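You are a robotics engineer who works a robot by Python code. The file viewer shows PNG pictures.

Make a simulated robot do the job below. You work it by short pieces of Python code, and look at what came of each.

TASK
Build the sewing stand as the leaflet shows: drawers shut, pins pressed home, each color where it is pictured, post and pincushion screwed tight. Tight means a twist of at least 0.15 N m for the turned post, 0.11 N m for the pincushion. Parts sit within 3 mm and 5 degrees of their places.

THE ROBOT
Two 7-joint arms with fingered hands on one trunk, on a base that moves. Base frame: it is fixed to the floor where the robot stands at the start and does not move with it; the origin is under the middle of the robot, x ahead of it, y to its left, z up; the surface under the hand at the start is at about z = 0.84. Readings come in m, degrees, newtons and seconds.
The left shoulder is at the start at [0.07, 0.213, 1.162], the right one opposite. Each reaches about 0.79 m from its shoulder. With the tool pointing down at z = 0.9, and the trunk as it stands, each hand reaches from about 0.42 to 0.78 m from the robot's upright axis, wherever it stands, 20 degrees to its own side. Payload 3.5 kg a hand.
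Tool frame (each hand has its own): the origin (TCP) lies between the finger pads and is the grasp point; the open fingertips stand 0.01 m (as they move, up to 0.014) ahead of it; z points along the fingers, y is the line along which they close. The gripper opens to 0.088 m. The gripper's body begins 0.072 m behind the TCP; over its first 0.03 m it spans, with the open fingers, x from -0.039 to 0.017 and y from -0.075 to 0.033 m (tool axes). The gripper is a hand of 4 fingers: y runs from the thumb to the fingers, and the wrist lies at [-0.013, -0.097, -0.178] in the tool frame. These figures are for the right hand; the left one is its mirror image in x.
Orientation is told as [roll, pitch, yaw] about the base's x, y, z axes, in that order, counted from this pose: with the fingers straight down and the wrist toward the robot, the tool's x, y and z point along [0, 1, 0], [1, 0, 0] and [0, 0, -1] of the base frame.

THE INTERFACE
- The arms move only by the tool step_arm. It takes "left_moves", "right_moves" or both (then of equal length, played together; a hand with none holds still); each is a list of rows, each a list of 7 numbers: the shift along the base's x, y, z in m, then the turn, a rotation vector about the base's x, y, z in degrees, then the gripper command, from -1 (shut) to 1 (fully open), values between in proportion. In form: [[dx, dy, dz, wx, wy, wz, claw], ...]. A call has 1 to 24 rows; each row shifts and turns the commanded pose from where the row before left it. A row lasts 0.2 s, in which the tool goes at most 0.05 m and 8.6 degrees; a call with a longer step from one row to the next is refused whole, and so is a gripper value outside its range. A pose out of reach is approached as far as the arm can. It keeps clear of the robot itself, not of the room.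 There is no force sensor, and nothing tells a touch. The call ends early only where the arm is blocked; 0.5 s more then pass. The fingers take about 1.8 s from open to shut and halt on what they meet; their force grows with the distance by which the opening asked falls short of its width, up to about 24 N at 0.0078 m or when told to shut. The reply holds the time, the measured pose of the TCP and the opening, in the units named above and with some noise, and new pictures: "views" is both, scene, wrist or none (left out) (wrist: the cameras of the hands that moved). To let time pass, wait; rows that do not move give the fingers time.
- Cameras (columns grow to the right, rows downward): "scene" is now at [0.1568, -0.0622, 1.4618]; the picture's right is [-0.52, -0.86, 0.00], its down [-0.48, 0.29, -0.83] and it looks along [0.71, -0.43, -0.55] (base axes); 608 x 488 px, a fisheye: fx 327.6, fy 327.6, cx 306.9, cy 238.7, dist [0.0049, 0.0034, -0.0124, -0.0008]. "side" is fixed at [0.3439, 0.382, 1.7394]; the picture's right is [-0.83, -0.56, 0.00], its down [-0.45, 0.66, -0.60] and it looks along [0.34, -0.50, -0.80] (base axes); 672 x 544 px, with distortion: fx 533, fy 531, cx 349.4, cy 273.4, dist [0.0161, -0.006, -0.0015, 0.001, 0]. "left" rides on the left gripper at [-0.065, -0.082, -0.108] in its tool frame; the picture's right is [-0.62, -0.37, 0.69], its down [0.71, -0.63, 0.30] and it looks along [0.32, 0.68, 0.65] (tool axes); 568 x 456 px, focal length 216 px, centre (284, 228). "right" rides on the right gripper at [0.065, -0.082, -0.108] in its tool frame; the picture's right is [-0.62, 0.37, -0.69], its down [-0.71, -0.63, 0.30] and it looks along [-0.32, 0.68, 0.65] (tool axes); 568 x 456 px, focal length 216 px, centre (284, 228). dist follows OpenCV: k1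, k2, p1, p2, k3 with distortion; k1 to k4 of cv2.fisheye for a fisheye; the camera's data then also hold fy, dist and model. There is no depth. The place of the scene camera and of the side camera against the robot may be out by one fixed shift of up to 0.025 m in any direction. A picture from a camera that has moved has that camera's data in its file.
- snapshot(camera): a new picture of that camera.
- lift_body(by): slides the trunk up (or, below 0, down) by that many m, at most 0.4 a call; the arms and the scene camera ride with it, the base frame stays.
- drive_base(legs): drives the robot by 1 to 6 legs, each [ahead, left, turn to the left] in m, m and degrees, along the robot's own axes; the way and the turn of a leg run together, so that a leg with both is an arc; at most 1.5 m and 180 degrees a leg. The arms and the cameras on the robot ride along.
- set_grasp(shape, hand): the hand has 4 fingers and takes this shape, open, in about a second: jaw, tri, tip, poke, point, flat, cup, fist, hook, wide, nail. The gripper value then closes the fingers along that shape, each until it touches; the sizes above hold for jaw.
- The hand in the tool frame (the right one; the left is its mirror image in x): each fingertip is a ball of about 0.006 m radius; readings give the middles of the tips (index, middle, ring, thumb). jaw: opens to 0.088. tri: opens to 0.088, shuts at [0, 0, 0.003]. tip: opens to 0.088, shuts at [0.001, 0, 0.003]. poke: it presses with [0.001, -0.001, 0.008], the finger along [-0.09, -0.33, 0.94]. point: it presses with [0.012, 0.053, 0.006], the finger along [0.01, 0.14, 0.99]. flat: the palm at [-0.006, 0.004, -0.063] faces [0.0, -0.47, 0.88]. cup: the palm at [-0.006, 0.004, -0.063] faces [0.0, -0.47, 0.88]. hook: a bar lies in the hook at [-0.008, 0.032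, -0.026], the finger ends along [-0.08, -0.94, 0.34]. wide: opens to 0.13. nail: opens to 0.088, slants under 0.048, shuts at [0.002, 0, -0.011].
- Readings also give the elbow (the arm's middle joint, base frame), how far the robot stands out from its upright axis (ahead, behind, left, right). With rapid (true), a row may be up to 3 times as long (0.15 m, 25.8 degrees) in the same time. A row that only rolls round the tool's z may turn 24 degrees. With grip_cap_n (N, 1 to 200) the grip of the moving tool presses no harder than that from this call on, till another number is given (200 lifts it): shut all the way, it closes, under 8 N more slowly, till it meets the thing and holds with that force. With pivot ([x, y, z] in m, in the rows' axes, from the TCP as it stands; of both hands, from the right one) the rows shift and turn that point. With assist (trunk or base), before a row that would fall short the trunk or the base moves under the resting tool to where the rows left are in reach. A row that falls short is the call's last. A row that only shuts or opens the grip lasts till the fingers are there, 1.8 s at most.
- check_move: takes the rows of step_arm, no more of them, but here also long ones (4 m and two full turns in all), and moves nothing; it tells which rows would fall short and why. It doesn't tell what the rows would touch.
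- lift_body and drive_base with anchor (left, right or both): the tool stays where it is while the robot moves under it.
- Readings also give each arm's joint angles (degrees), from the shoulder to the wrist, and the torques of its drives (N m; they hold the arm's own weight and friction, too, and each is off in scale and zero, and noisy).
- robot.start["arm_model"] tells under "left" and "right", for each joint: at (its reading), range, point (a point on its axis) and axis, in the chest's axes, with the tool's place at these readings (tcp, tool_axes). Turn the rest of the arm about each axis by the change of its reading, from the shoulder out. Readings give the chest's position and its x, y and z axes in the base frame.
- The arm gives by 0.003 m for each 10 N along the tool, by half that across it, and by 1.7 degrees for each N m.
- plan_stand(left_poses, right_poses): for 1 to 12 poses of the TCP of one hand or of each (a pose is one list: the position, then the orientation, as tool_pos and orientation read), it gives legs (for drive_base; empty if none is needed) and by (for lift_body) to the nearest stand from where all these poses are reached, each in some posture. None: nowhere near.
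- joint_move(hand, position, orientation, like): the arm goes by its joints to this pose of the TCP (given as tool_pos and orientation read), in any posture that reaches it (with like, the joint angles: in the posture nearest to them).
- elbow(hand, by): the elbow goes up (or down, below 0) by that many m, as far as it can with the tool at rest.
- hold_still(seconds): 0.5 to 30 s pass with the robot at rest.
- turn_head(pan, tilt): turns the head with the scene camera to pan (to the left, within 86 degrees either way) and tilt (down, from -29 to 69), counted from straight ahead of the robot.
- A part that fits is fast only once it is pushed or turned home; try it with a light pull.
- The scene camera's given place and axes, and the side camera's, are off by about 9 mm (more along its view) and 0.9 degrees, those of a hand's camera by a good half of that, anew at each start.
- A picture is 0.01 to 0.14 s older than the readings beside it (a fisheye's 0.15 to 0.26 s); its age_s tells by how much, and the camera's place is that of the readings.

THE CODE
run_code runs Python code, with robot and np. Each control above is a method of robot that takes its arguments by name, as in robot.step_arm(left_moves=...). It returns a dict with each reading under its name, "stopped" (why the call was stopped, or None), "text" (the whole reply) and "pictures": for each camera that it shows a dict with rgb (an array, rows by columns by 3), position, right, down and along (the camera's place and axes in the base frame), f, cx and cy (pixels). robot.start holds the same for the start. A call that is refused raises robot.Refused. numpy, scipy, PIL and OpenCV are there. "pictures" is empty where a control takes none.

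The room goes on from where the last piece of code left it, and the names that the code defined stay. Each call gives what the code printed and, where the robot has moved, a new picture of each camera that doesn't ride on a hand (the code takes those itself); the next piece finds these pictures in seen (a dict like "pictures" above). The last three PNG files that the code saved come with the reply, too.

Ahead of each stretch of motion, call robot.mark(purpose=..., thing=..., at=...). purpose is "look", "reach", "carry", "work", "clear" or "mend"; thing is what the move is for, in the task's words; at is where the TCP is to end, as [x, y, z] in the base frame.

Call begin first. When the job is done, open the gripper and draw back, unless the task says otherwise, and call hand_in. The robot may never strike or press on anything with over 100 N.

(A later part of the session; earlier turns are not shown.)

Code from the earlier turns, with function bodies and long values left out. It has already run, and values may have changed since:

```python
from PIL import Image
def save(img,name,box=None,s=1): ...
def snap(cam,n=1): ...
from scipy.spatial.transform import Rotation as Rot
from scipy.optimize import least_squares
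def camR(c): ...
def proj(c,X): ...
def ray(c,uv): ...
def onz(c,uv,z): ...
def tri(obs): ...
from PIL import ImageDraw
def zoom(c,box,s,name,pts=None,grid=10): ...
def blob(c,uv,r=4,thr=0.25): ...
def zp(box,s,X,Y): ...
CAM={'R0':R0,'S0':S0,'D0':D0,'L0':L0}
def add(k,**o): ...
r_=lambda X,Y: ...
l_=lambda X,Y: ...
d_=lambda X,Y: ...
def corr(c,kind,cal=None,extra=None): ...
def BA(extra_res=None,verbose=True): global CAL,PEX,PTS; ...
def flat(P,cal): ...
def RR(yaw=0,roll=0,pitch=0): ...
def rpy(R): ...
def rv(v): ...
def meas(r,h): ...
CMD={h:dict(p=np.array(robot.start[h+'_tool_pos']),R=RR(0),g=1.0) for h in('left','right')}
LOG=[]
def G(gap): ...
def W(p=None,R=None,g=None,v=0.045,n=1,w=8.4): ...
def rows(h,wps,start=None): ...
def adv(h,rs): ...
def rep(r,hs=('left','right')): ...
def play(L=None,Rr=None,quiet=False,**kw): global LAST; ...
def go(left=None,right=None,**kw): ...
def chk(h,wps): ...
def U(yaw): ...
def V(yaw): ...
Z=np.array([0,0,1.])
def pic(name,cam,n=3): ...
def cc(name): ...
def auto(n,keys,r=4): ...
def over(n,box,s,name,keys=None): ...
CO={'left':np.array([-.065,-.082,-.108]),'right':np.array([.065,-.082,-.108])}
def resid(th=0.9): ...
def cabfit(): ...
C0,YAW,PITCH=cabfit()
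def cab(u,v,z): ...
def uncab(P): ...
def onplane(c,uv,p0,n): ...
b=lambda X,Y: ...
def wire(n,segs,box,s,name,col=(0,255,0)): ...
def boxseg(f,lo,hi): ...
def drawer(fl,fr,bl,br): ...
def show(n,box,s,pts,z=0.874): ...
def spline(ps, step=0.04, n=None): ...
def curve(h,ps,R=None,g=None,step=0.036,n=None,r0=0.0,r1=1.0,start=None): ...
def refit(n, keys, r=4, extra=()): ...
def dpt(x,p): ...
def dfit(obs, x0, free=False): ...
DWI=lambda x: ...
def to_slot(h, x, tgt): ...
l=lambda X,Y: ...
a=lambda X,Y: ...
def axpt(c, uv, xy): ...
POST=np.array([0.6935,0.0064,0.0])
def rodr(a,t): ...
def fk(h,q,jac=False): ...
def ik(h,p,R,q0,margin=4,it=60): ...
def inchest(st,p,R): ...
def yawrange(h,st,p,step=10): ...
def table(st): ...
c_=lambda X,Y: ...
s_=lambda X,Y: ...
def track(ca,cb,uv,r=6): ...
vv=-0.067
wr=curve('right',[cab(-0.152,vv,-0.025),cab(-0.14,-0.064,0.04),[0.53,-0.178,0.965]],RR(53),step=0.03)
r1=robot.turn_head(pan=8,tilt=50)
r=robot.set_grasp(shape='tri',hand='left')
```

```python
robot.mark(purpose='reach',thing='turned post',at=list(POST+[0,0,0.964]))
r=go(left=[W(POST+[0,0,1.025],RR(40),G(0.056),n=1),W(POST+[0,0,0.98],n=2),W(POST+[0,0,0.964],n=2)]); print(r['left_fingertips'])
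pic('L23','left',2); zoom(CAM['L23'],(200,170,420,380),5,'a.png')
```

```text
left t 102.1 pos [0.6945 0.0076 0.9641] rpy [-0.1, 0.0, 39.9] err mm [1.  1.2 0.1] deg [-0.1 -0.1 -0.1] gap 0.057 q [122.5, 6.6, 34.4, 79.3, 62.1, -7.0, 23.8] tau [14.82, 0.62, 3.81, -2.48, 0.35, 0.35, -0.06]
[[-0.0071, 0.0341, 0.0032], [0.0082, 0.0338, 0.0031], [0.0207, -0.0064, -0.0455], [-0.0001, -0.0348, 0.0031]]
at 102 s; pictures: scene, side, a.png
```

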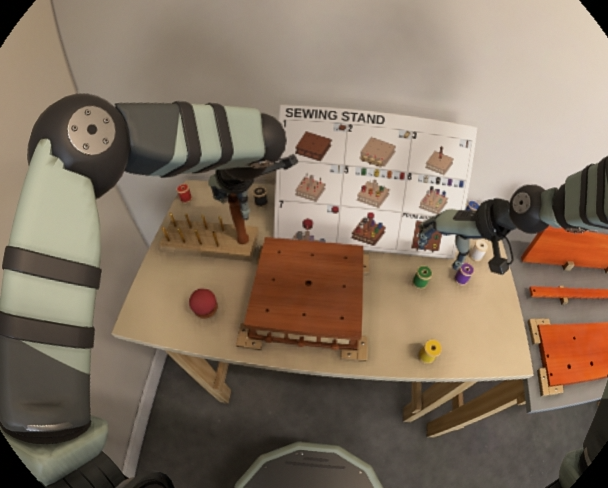

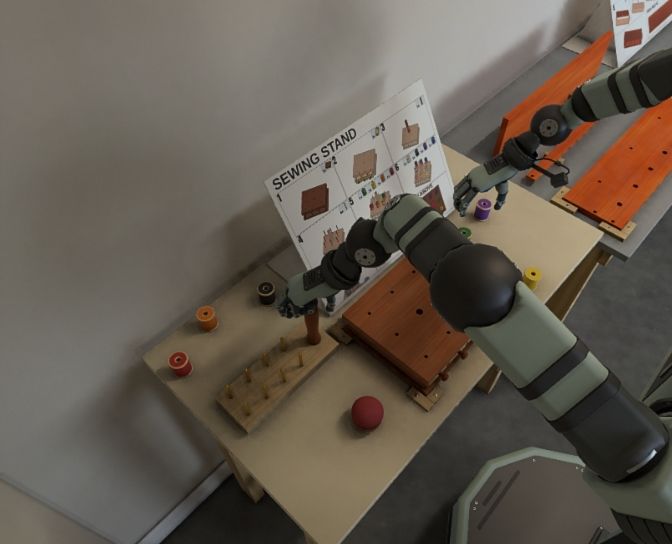

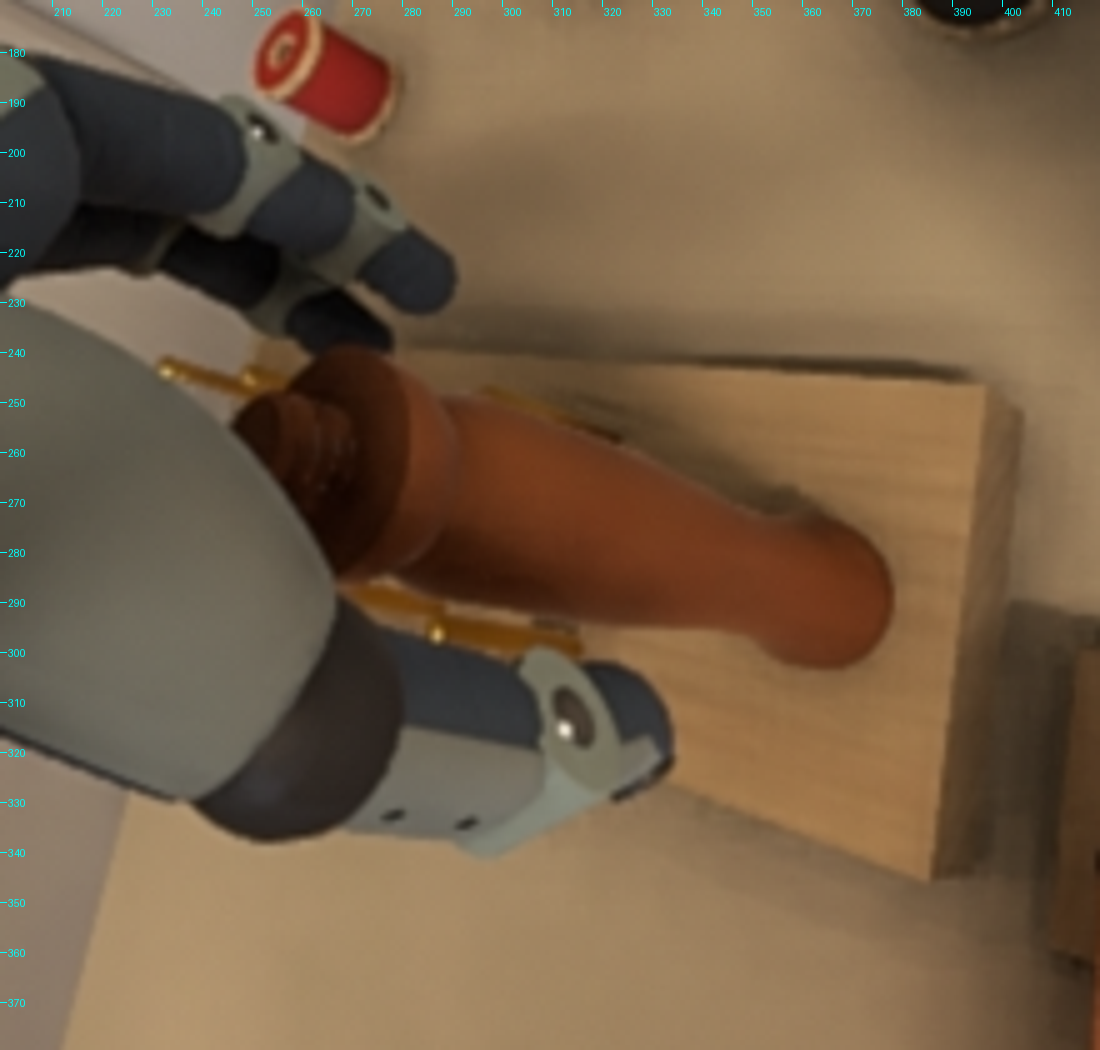

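```python
RN={'right':np.array([[-0.6206,0.3693,-0.6916],[-0.7138,-0.6314,0.3033],[-0.3246,0.6819,0.6554]]).T}
RN['left']=np.diag([-1,1,1.])@RN['right']@np.diag([-1,1,1.])
def toolcam(h,rgb=None):
    # the hand camera in its own tool frame
    c=dict(position=CO[h].copy(),right=RN[h][:,0],down=RN[h][:,1],along=RN[h][:,2],f=216.3,cx=284.,cy=228.,rgb=rgb); return corr(c,h)
def circ(c0,ax,r,n=40):
    ax=np.array(ax,float)/np.linalg.norm(ax); a=np.cross(ax,[1,0.1,0]); a/=np.linalg.norm(a); b=np.cross(ax,a); t=np.linspace(0,2*np.pi,n)
    return np.array(c0)+r*(np.outer(np.cos(t),a)+np.outer(np.sin(t),b))
def draw(c,curves,box,s,name,pts=None):
    zoom(c,box,s,name,pts); im=Image.open(name); d=ImageDraw.Draw(im)
    for C in curves: d.line([((u-box[0]+.5)*s,(v-box[1]+.5)*s) for u,v in proj(c,C)],fill=(0,255,0))
    im.save(name)
tc=toolcam('left',CAM['L23']['rgb']); print(tc['position'])
l=lambda X,Y: zp((200,170),5,X,Y)
print(onz(tc,l(825,595),0.964-0.869),onz(tc,l(322,462),0.964-0.9907),onz(tc,l(258,430),0.964-1.0007))
PROF=[(0,.013),(.005,.013),(.054,.0112),(.08,.0122),(.104,.0121),(.114,.0097),(.1245,.013),(.1245,.0052),(.1345,.0052)]
draw(tc,[circ([0.0005,0,0.098-z],Z,r) for z,r in PROF],(220,200,400,340),6,'a.png',proj(tc,r['left_fingertips']))
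```

```text
[-0.0588 -0.0764 -0.1063]
[ 0.0006 -0.0042  0.095 ] [ 0.0027 -0.0009 -0.0267] [ 0.0014 -0.0001 -0.0367]
at 102 s; pictures: a.png
```

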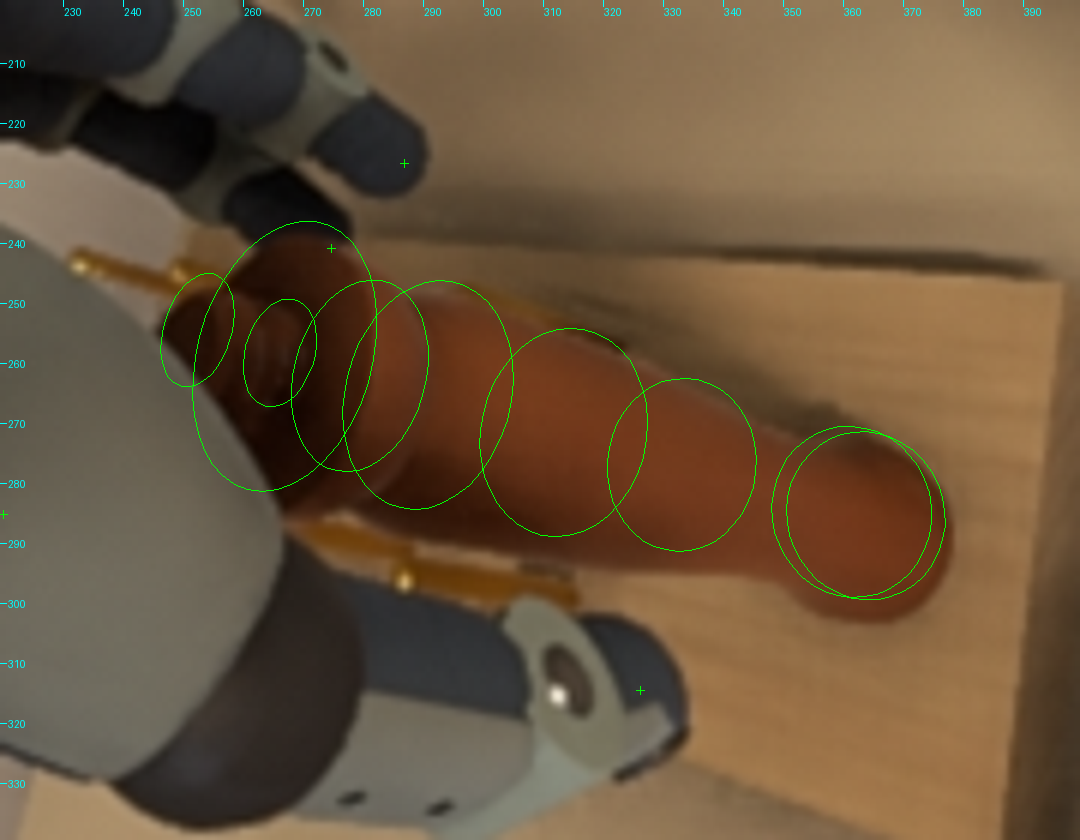

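```python
p=CMD['left']['p']+CMD['left']['R']@np.array([0.0013,-0.001,0])
r=go(left=[W(p,n=1),W(g=-1)]); print(r['left_fingertips'])
pic('L24','left',2)
robot.mark(purpose='carry',thing='turned post',at=list(C0+0.1*Z))
r=go(left=[W(p+0.02*Z,v=0.01),W(p+0.045*Z,v=0.025)]); print(r['left_fingertips'])
pic('L25','left',2); pic('S25','scene',3); pic('R25','right',2); pic('D25','side',2)
save(np.hstack([CAM['L24']['rgb'][190:350,220:410],CAM['L25']['rgb'][190:350,220:410]]),'a.png',s=4); zoom(CAM['S25'],(200,150,280,260),8,'b.png'); zoom(CAM['D25'],(270,260,360,360),9,'c.png')
```

```text
left t 104.2 pos [0.6935 0.0065 0.9633] rpy [-0.1, 0.0, 39.9] err mm [ 1.6 -0.3 -0.7] deg [-0.1 -0.1 -0.1] gap 0.0189 q [122.6, 6.7, 34.5, 79.8, 62.1, -6.8, 24.0] tau [14.28, 0.74, 3.8, -2.57, 0.31, 0.39, -0.03]
[[-0.0084, 0.0127, 0.0025], [0.0078, 0.0134, 0.0031], [0.021, -0.0061, -0.0483], [-0.0004, -0.0167, 0.0016]]
left t 105.3 pos [0.6907 0.0059 1.0094] rpy [-0.1, 0.0, 39.9] err mm [-1.2 -0.9  0.4] deg [-0.1 -0.1 -0.1] gap 0.0163 q [127.9, 6.5, 35.2, 79.5, 64.3, -11.4, 21.2] tau [14.54, 0.5, 3.87, -2.91, 0.35, 0.29, 0.0]
[[-0.0066, 0.0124, 0.0036], [0.0101, 0.0128, 0.0033], [0.0208, -0.0054, -0.0541], [-0.0004, -0.0167, 0.0016]]
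at 105 s; pictures: scene, side, a.png, b.png, c.png
```

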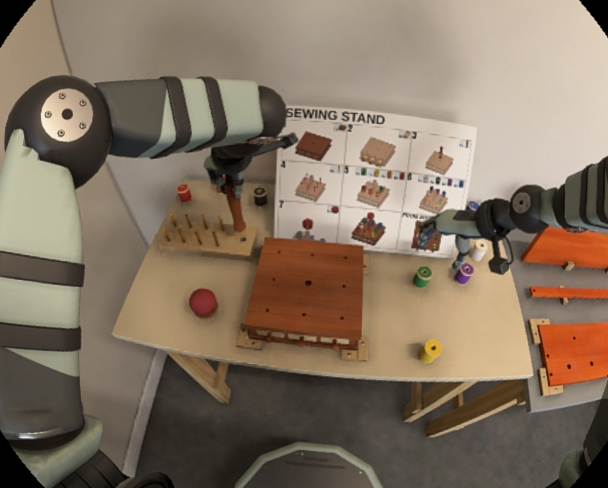

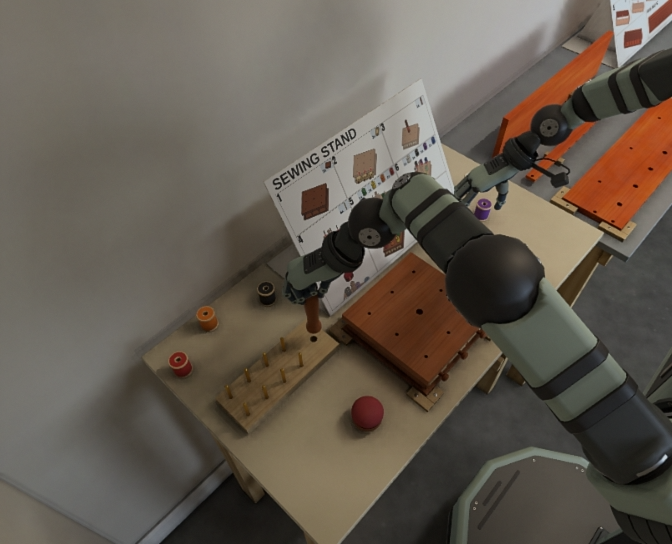

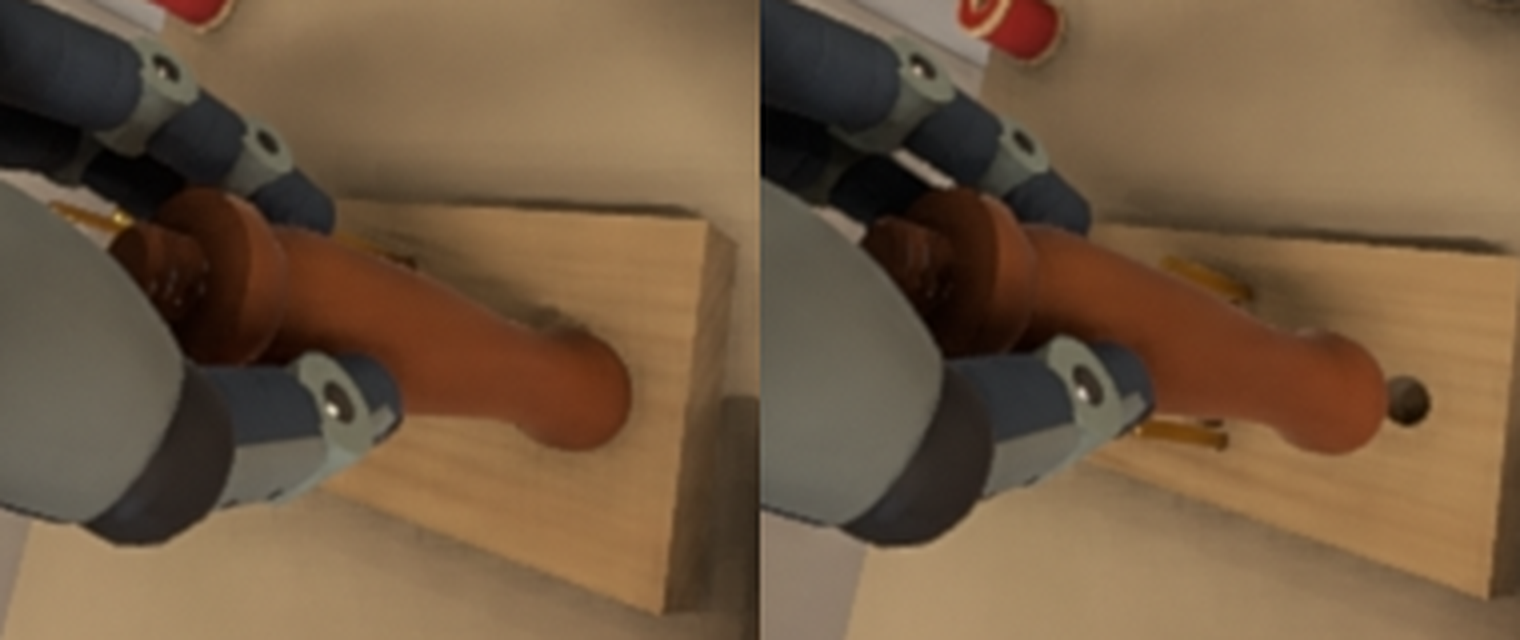

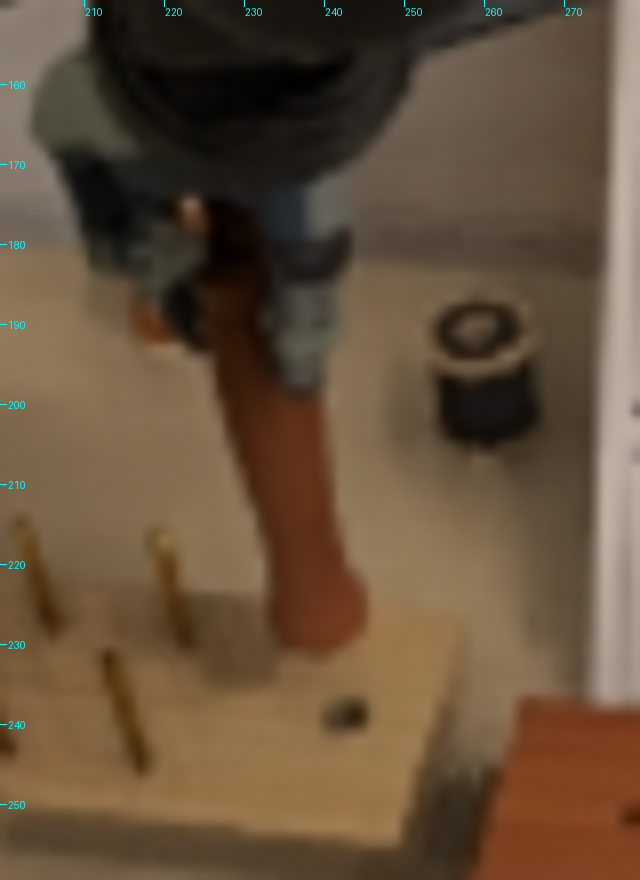

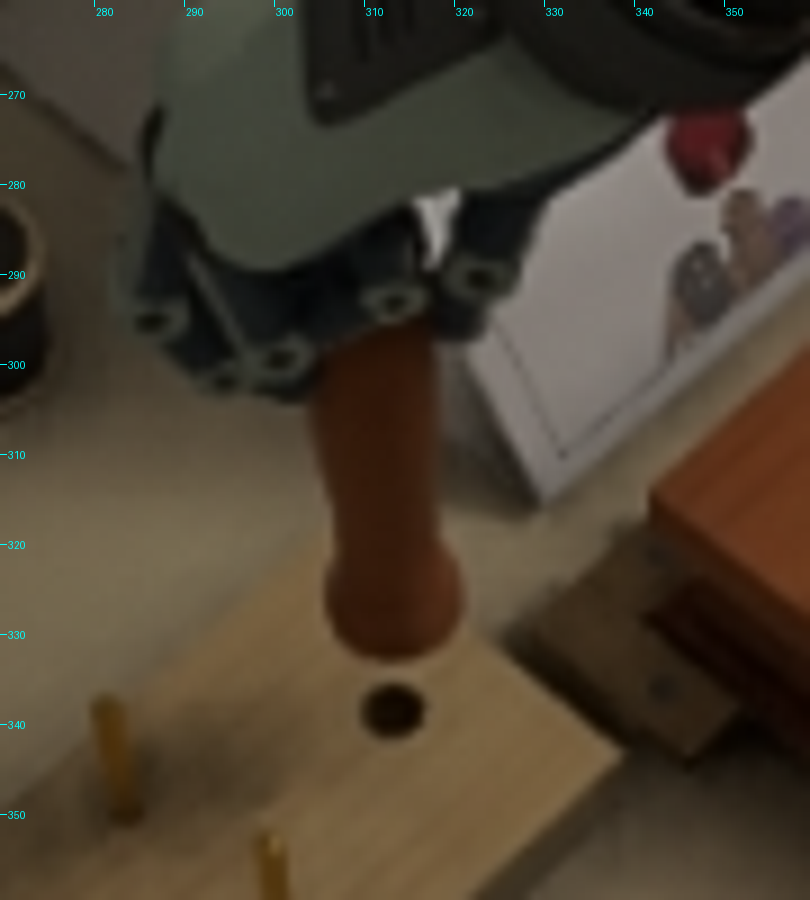

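```python
pc=np.array([C0[0],C0[1],1.028])
wl=curve('left',[[0.675,-0.01,1.04],[0.59,-0.095,1.042],pc],RR(50),step=0.035)
chk('left',wl+[W(pc-0.03*Z)]+[W(pc-0.03*Z,RR(y)) for y in(-30,-110,-160,-190,-210,-230)])
r=go(left=wl); print(r['left_fingertips'])
pic('L26','left',2); pic('S26','scene',3); pic('R26','right',3); pic('D26','side',2)
zoom(CAM['L26'],(220,190,440,350),5,'a.png'); zoom(CAM['R26'],(150,0,330,130),6,'b.png'); zoom(CAM['S26'],(250,200,370,330),8,'c.png')
```

```text
every row is in reach
left fingertips at the last pose, as now bent (base frame): [[0.548, -0.12, 0.995], [0.535, -0.131, 0.995], [0.538, -0.152, 1.052], [0.562, -0.148, 0.996]]
left t 107.4 pos [ 0.5496 -0.1362  1.027 ] rpy [0.1, -0.2, 49.6] err mm [-1.4 -2.2 -1. ] deg [ 0.2 -0.1 -0.4] gap 0.0128 q [139.1, -15.6, 47.2, 91.6, 73.1, -30.3, 53.8] tau [11.36, 5.91, 2.86, -2.55, 0.81, 0.14, -0.02]
[[-0.0065, 0.0042, 0.001], [0.0076, 0.0153, 0.0036], [0.0209, -0.0028, -0.0546], [0.002, -0.0147, 0.0017]]
at 107 s; pictures: scene, side, a.png, b.png, c.png
```

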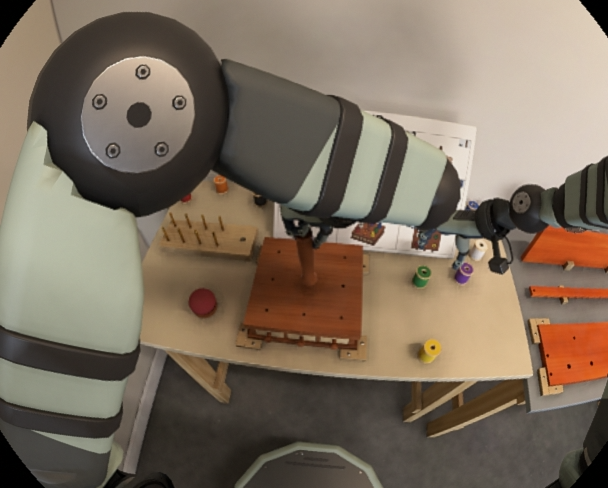

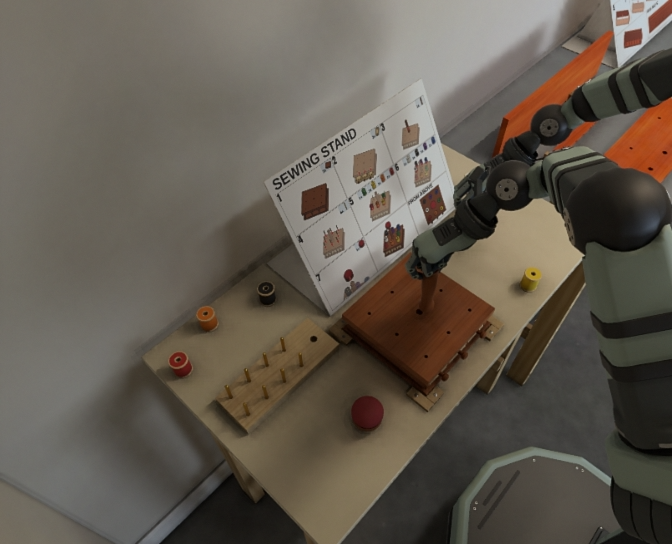

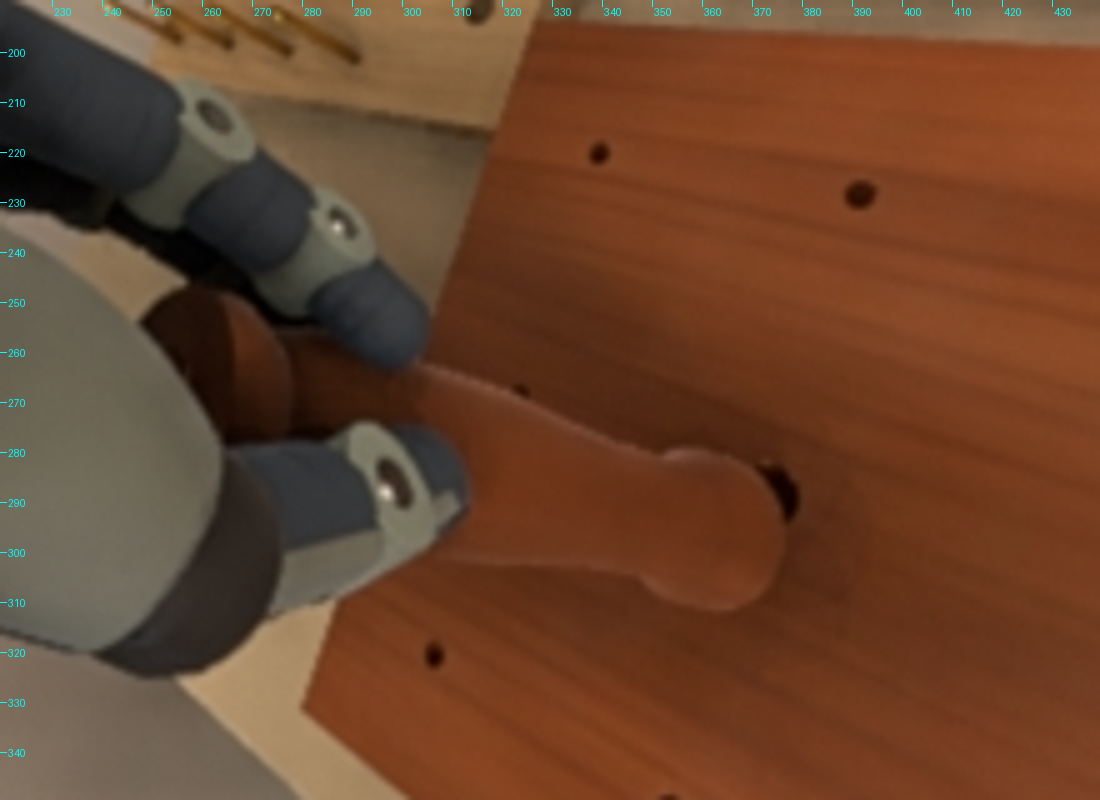

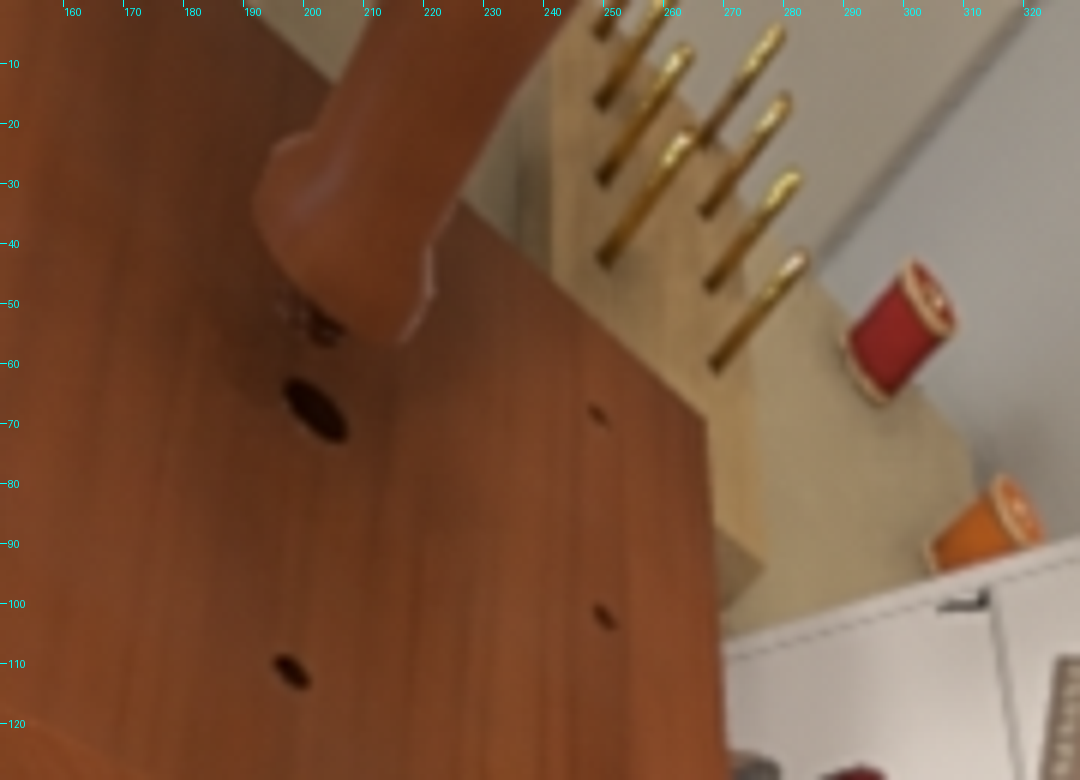

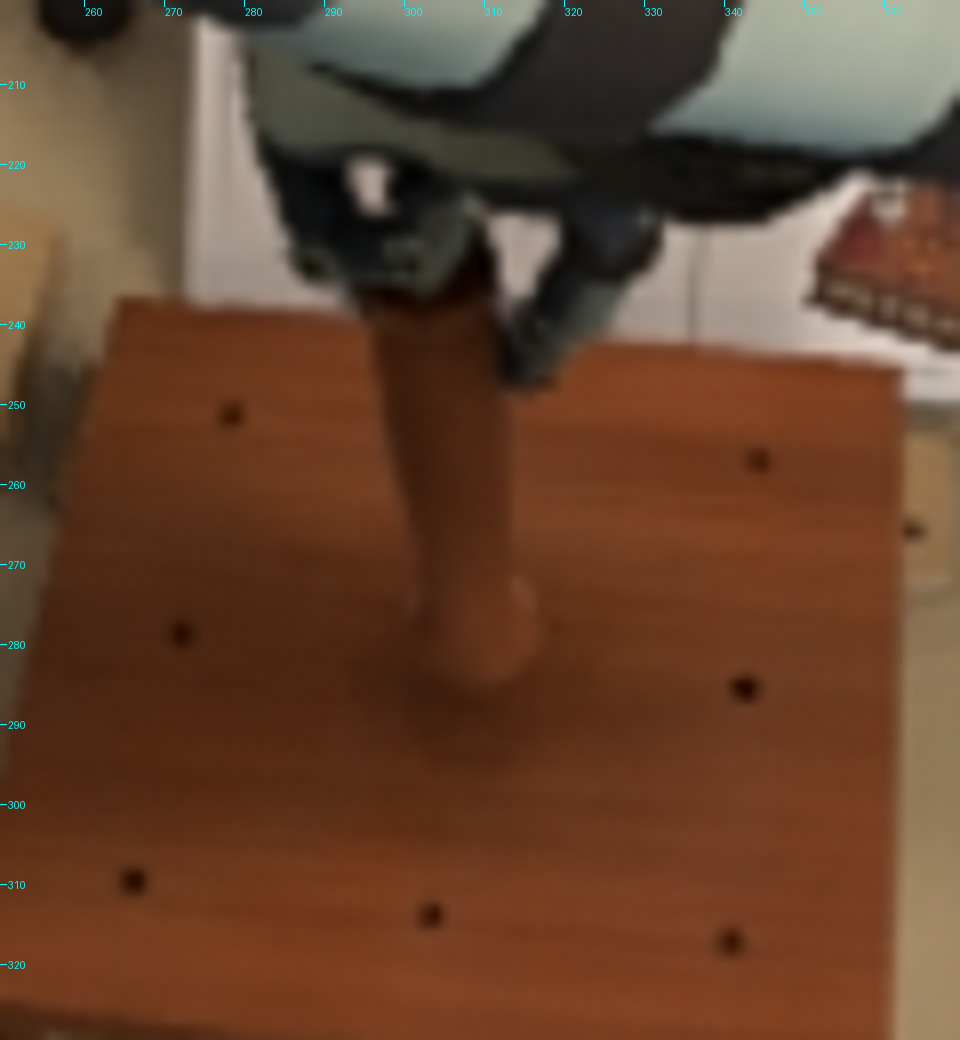

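```python
def sdf_prof(prof,z,r):
    P=np.array([(prof[0][0],-0.02)]+list(prof)+[(prof[-1][0],-0.02)]); Q=np.stack([z,r],-1)
    A=P[:-1]; B=P[1:]; d=B-A; t=np.clip(((Q[:,None]-A)*d).sum(-1)/((d*d).sum(-1)+1e-15),0,1)
    D=np.linalg.norm(Q[:,None]-A-t[...,None]*d,axis=-1).min(1)
    pr=np.array(prof); ins=(z>pr[0,0])&(z<pr[-1,0])&(r<np.interp(z,pr[:,0]+np.arange(len(pr))*1e-9,pr[:,1]))
    return np.where(ins,-D,D)
def axis_of(x): a=np.array([x[3],x[4],1.]); return a/np.linalg.norm(a)
def sil(c,uv,x,prof,d=None):
    d=ray(c,uv) if d is None else d; o=c['position']; a=axis_of(x); w=o-x[:3]
    dp=d-(d@a)*a; k0=-(w@dp)/(dp@dp); ks=k0+np.linspace(-.035,.035,71)
    for it in range(2):
        X=w+ks[:,None]*d; z=X@a; r=np.linalg.norm(X-z[:,None]*a,axis=1); s=sdf_prof(prof,z,r); i=s.argmin(); k=ks[i]; ks=k+np.linspace(-.001,.001,21)
    return s[i],k
def revfit(obs,x0,prof,prior=None,sig=0.5,pts=()):
    rs=[(c,uv,ray(c,uv)) for c,uv in obs]
    def res(x):
        out=[]
        for c,uv,d in rs:
            s,k=sil(c,uv,x,prof,d); out.append(s/k*c['f']/sig)
        for c,uv,z in pts: out+=list((proj(c,x[:3]+z*axis_of(x))[0]-uv)/sig)
        return np.r_[out,(x-x0)/np.array(prior if prior is not None else [.02,.02,.01,.2,.2])]
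    s=least_squares(res,np.array(x0,float),x_scale=[.001]*3+[.01]*2,diff_step=None,loss='soft_l1',f_scale=1.5)
    J=s.jac; sd=np.sqrt(np.diag(np.linalg.inv(J.T@J)))
    print('pos',s.x[:3],'tilt deg',np.degrees(s.x[3:]),'sd',np.round(sd[:3]*1000,1),np.round(np.degrees(sd[3:]),1),'res',np.round(s.fun[:-5]*sig,1)); return s.x
def drawrev(c,x,prof,box,s,name):
    a=axis_of(x); draw(c,[circ(x[:3]+z*a,a,r) for z,r in prof],box,s,name)
refit('R26',['BL','BM','BR','MR','FR','C'],5); refit('S26',['BL','BR','ML','MR','FL','FM','FR'],3); refit('L26',['BL','BM','FL'],5); 
PROF=[(-.013,.0052),(0,.0052),(0,.0135),(.005,.0135),(.015,.0096),(.054,.0112),(.08,.0122),(.104,.0121),(.114,.0097),(.1245,.013),(.1245,.0052),(.1345,.0052)]
l=lambda X,Y: zp((220,190),5,X,Y); a=lambda X,Y: zp((150,0),6,X,Y); s_=lambda X,Y: zp((250,200),8,X,Y)
ob=[(cc('L26'),l(*p)) for p in [(690,448),(785,535),(720,610),(420,360),(520,395),(640,450),(440,562),(540,564),(630,572),(190,287)]]
ob+=[(cc('R26'),a(*p)) for p in [(253,205),(395,342),(436,290),(368,0),(315,130),(590,0),(510,100),(435,240),(280,142)]]
ob+=[(cc('S26'),s_(*p)) for p in [(367,330),(385,430),(415,550),(503,330),(512,430),(513,560),(480,685),(542,635)]]
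xp=revfit(ob,np.r_[C0[:2],0.93,0,0],PROF)
print('rel hole',xp[:3]-C0)
drawrev(cc('L26'),xp,PROF,(220,190,440,350),5,'a.png'); drawrev(cc('R26'),xp,PROF,(170,0,270,90),9,'b.png'); drawrev(cc('D26'),xp,PROF,(395,240,465,330),10,'c.png')
```

```text
R26 pre [[-0.3, 1.0], [-1.0, 0.5], [-1.4, -0.0], [-1.8, -0.2], [-2.0, -0.7], [-1.1, 0.4]] ex [-1.1102 -0.2711 -0.5002] [-0.168  -0.124   0.1195]
S26 pre [[-0.7, 0.4], [-0.5, 1.0], [-0.5, 0.7], [-0.6, 0.8], [-1.0, 0.7], [-1.3, 0.7], [-1.1, 1.0]] ex [-0.3388  0.2364 -0.1146] [-0.1062 -0.0819  0.1538]
L26 pre [[-0.3, 0.3], [-0.3, 0.6], [-0.3, 0.3]] ex [-0.1518  0.2971  0.0648] [-0.0283 -0.0298  0.0286]
pos [ 0.542  -0.1368  0.9313] tilt deg [1.4244 4.1236] sd [0.3 0.5 0.1] [0.4 0.5] res [ 1.3  0.3 -0.1  1.1  1.6  0.3  2.1  0.2 -0.3 -0.5  0.6  0.   0.9  1.2  0.3  0.2 -1.   0.   1.2  0.6  0.4  0.1  0.4  0.4 -0.1  0.3  0.6]
rel hole [-0.0089 -0.0028  0.0272]
at 107 s; pictures: a.png, b.png, c.png
```

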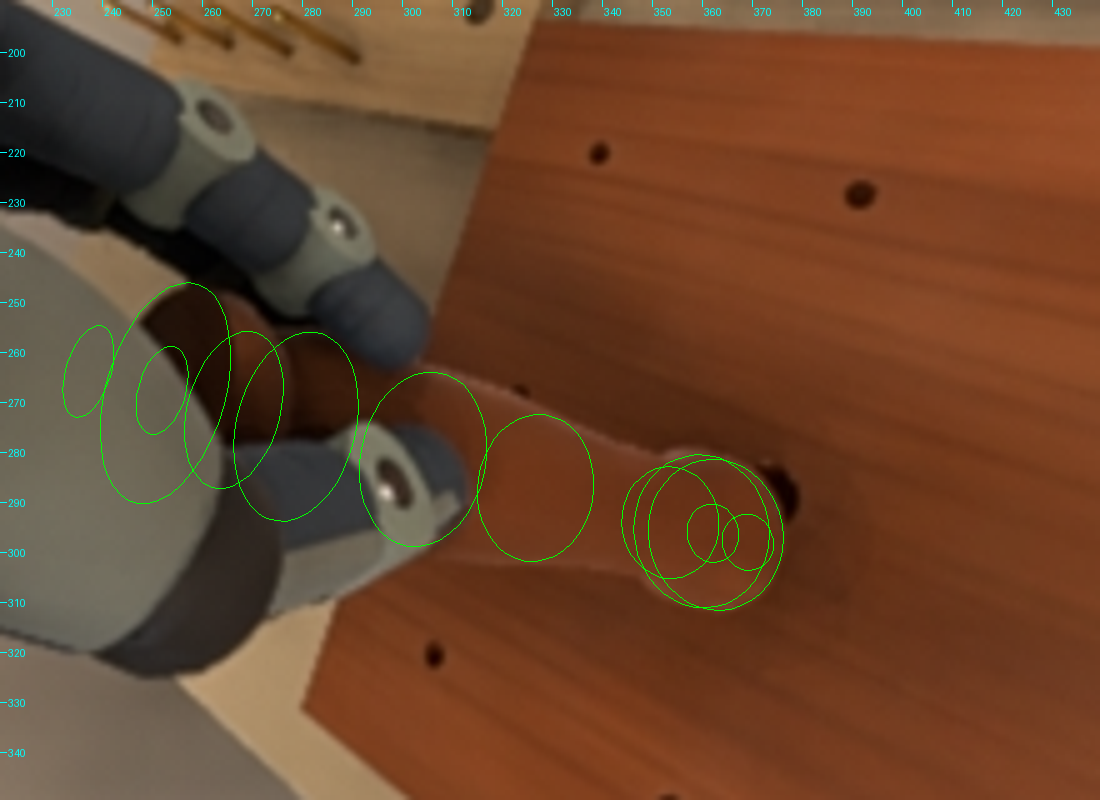

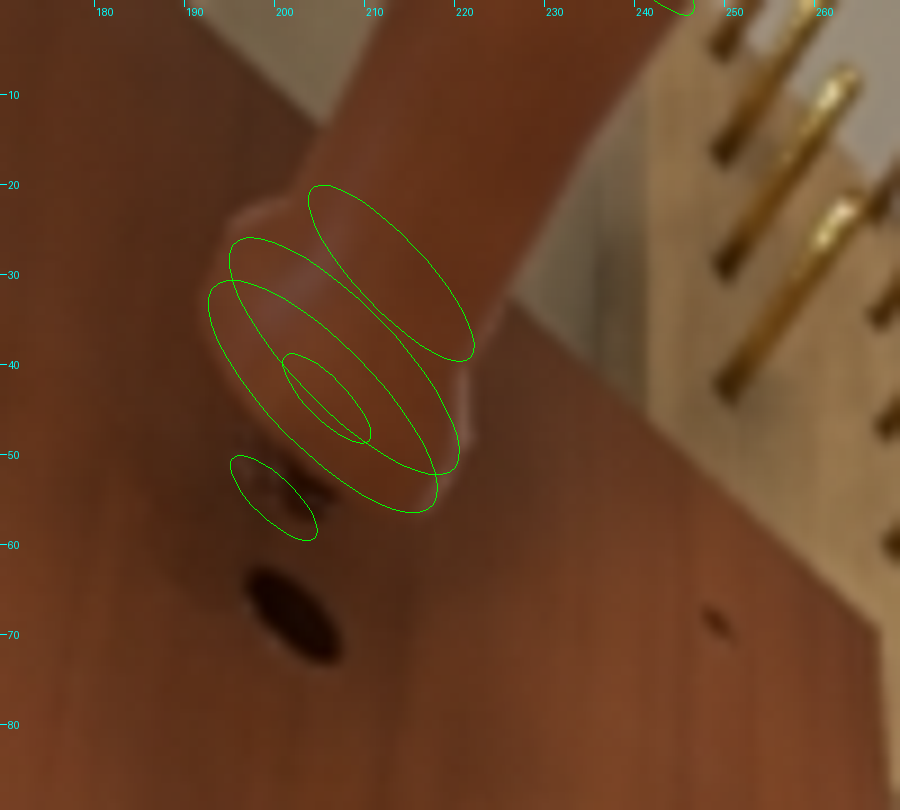

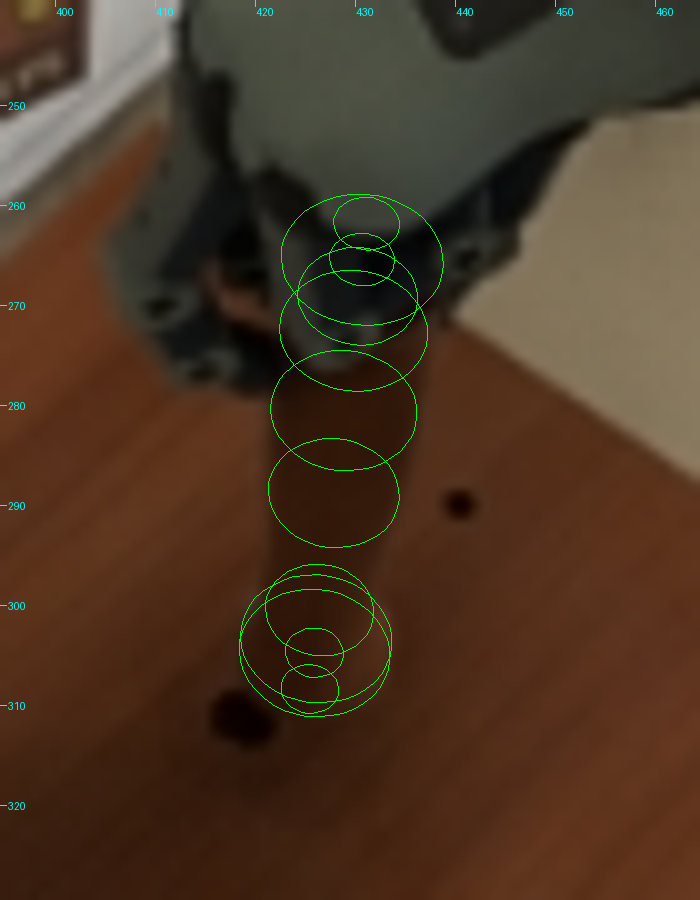

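```python
def align(h,x,tgt,yaw=0):
    a=axis_of(x); k=np.cross(a,Z); dR=rv([0,0,yaw])@Rot.from_rotvec(k/(np.linalg.norm(k)+1e-12)*np.arcsin(np.linalg.norm(k))).as_matrix()
    return np.array(tgt)+dR@(CMD[h]['p']-x[:3]), dR@CMD[h]['R']
p,R=align('left',xp,C0+[0,0,0.014],yaw=-3); print(p,rpy(R))
t=robot.check_move(left_moves=rows('left',[W(p,R,n=3)]))['text']; print(t)
if 'every row' in t:
    r=go(left=[W(p,R,n=3)]); print(r['left_fingertips'])
    pic('L27','left',2); pic('S27','scene',3); pic('R27','right',3); pic('D27','side',2)
    refit('R27',['BL','BM','BR','MR','FR'],5); refit('S27',['BL','BR','ML','MR','FL','FM','FR'],3); refit('L27',['BL','BM','FL'],5)
    zoom(CAM['L27'],(220,190,440,350),5,'a.png'); zoom(CAM['R27'],(170,0,270,90),9,'b.png'); zoom(CAM['S27'],(250,200,370,330),8,'c.png')
```

```text
[ 0.5573 -0.1384  1.0149] [ 1.559  -4.0661 46.9447]
every row is in reach
left fingertips at the last pose, as now bent (base frame): [[0.565, -0.14, 1.013], [0.563, -0.123, 1.012], [0.538, -0.132, 1.07], [0.546, -0.149, 1.012]]
left t 109.3 pos [ 0.5584 -0.1404  1.0149] rpy [1.4, -4.0, 46.9] err mm [ 1.1 -2.  -0. ] deg [-0.2 -0.1 -0.1] gap 0.0108 q [133.7, -17.2, 49.4, 87.8, 79.6, -24.5, 49.8] tau [10.9, 5.91, 2.95, -2.09, 0.68, 0.29, -0.01]
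[[-0.006, 0.0032, 0.0016], [0.0104, 0.0153, 0.0043], [0.0209, -0.0028, -0.0546], [0.0014, -0.013, 0.0023]]
R27 pre [[0.1, 0.4], [0.0, 0.3], [-0.4, -0.2], [-0.4, -0.5], [-0.4, -1.1]] ex [-0.2055 -0.3239 -0.366 ] [-0.092  -0.0782  0.1588]
S27 pre [[-0.7, 0.3], [-0.6, 0.9], [-0.9, 0.6], [-1.1, 0.8], [-1.4, 0.8], [-1.7, 0.7], [-1.5, 0.7]] ex [-0.4754  0.2149 -0.0614] [-0.096  -0.1187  0.1907]
L27 pre [[-0.4, 0.4], [-0.5, 0.9], [-0.4, 0.3]] ex [-0.2085  0.4337  0.1892] [-0.0252 -0.0364  0.0466]
at 109 s; pictures: scene, side, a.png, b.png, c.png
```

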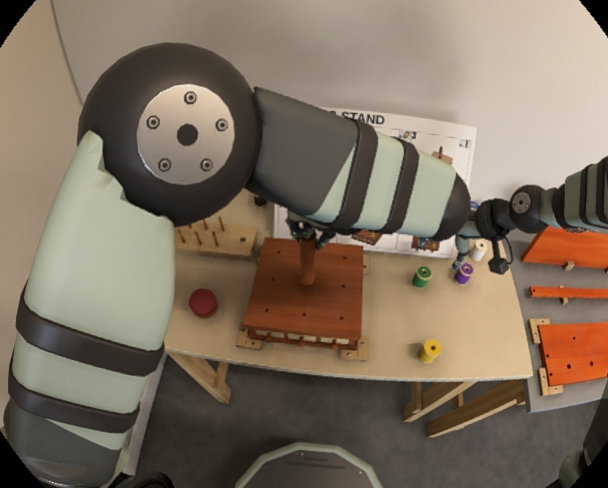

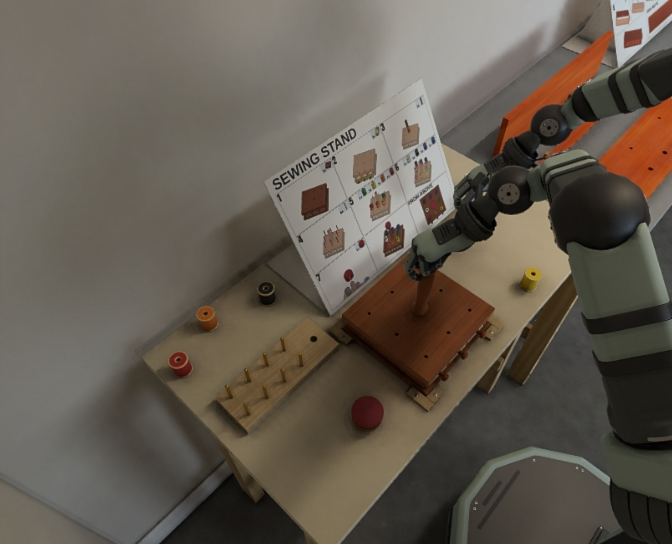

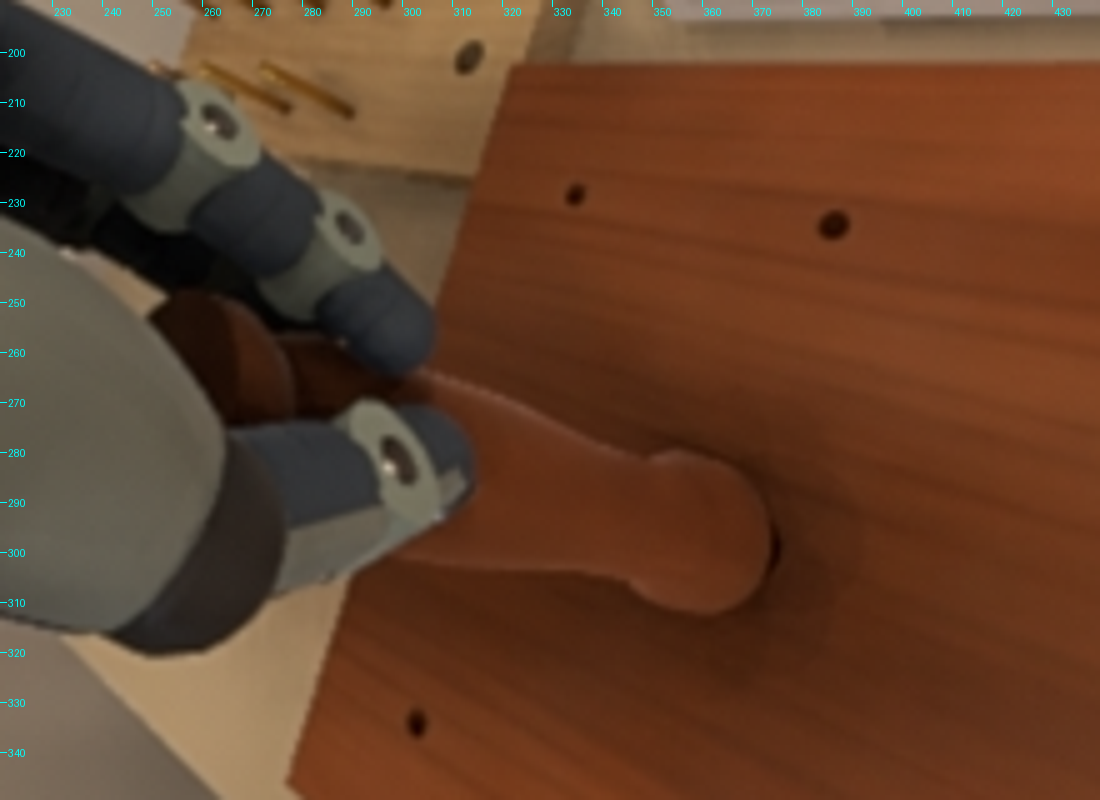

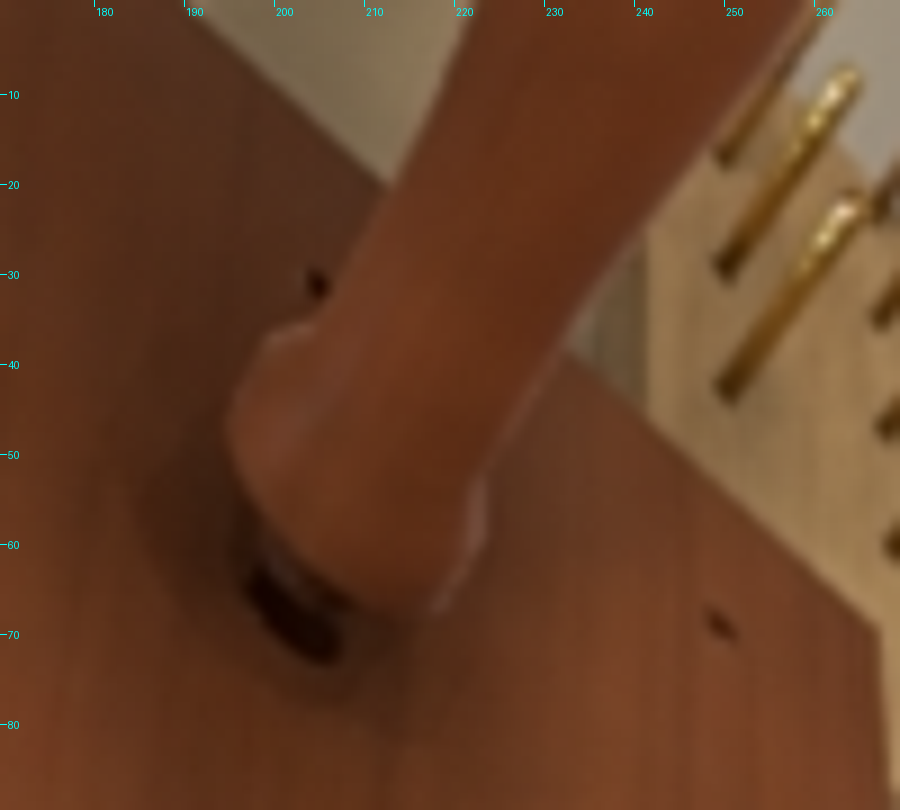

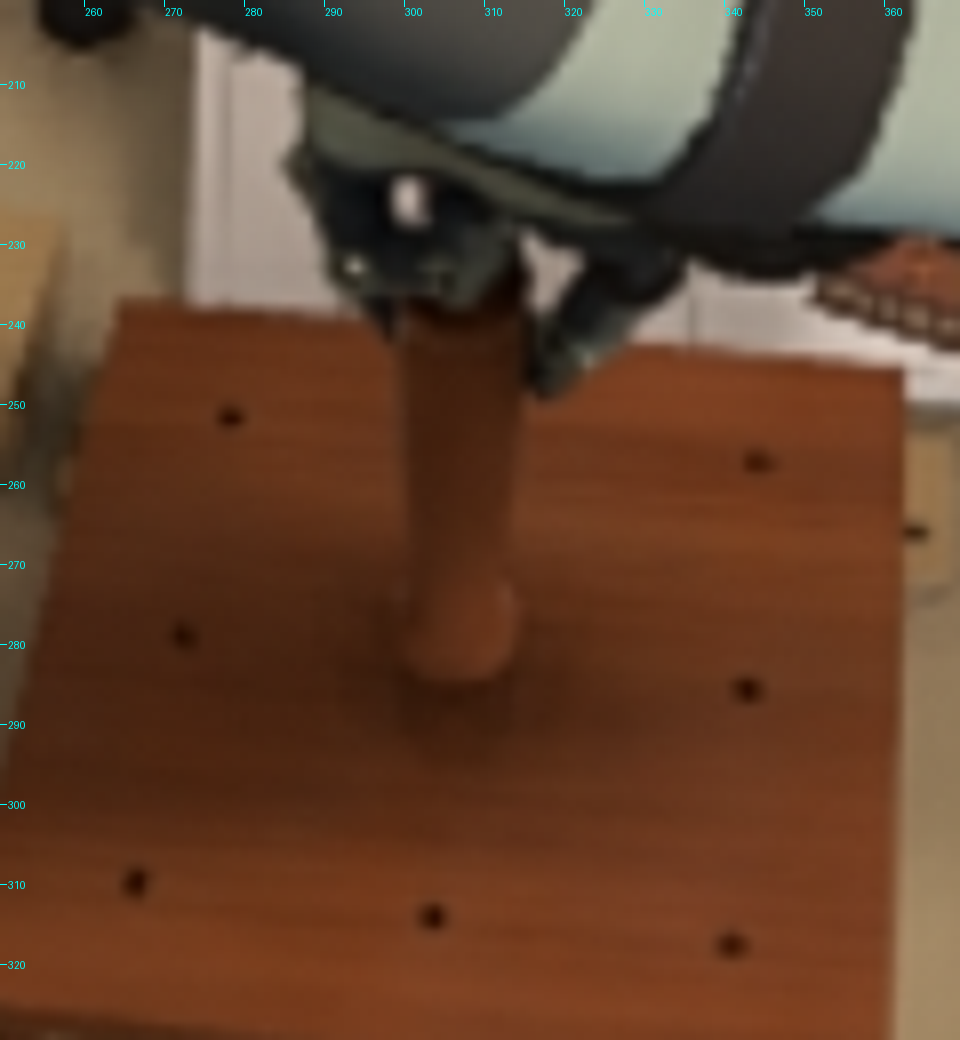

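```python
PROF=[(-.010,.0052),(0,.0052),(0,.0138),(.008,.0138),(.016,.010),(.054,.0122),(.08,.0128),(.104,.0123),(.114,.0097),(.1245,.013),(.1245,.0052),(.1345,.0052)]
a=lambda X,Y: zp((170,0),9,X,Y)
ob=[(cc('L27'),l(*p)) for p in [(680,450),(772,530),(705,614),(420,368),(520,402),(630,456),(440,566),(540,568),(620,576),(195,289)]]
ob+=[(cc('R27'),a(*p)) for p in [(228,430),(300,555),(420,614),(488,520),(275,335),(475,0),(400,170),(330,312),(800,5),(650,215),(560,345),(490,460)]]
ob+=[(cc('S27'),s_(*p)) for p in [(397,340),(402,450),(413,560),(527,340),(521,450),(508,560),(460,682),(521,630)]]
xp=revfit(ob,np.r_[C0[:2],0.918,0,0],PROF); print('rel hole',xp[:3]-C0,'tip',xp[:3]-0.01*axis_of(xp)-C0)
drawrev(cc('R27'),xp,PROF,(170,0,270,90),9,'b.png')
```

```text
pos [ 0.5507 -0.1326  0.9201] tilt deg [ 0.12   -1.0642] sd [0.3 0.5 0.1] [0.2 0.4] res [ 0.8  0.4 -0.2  0.2  0.7 -0.5  0.7 -1.2 -0.9  0.1  0.8 -1.2 -0.  -0.3  0.1  0.1  0.  -0.1 -1.4 -1.6 -1.3 -0.5  0.2 -0.3 -0.5  0.3  0.   0.   0.2
  0.4]
rel hole [-0.0003  0.0014  0.016 ] tip [-0.0003  0.0016  0.006 ]
at 109 s; pictures: b.png
```

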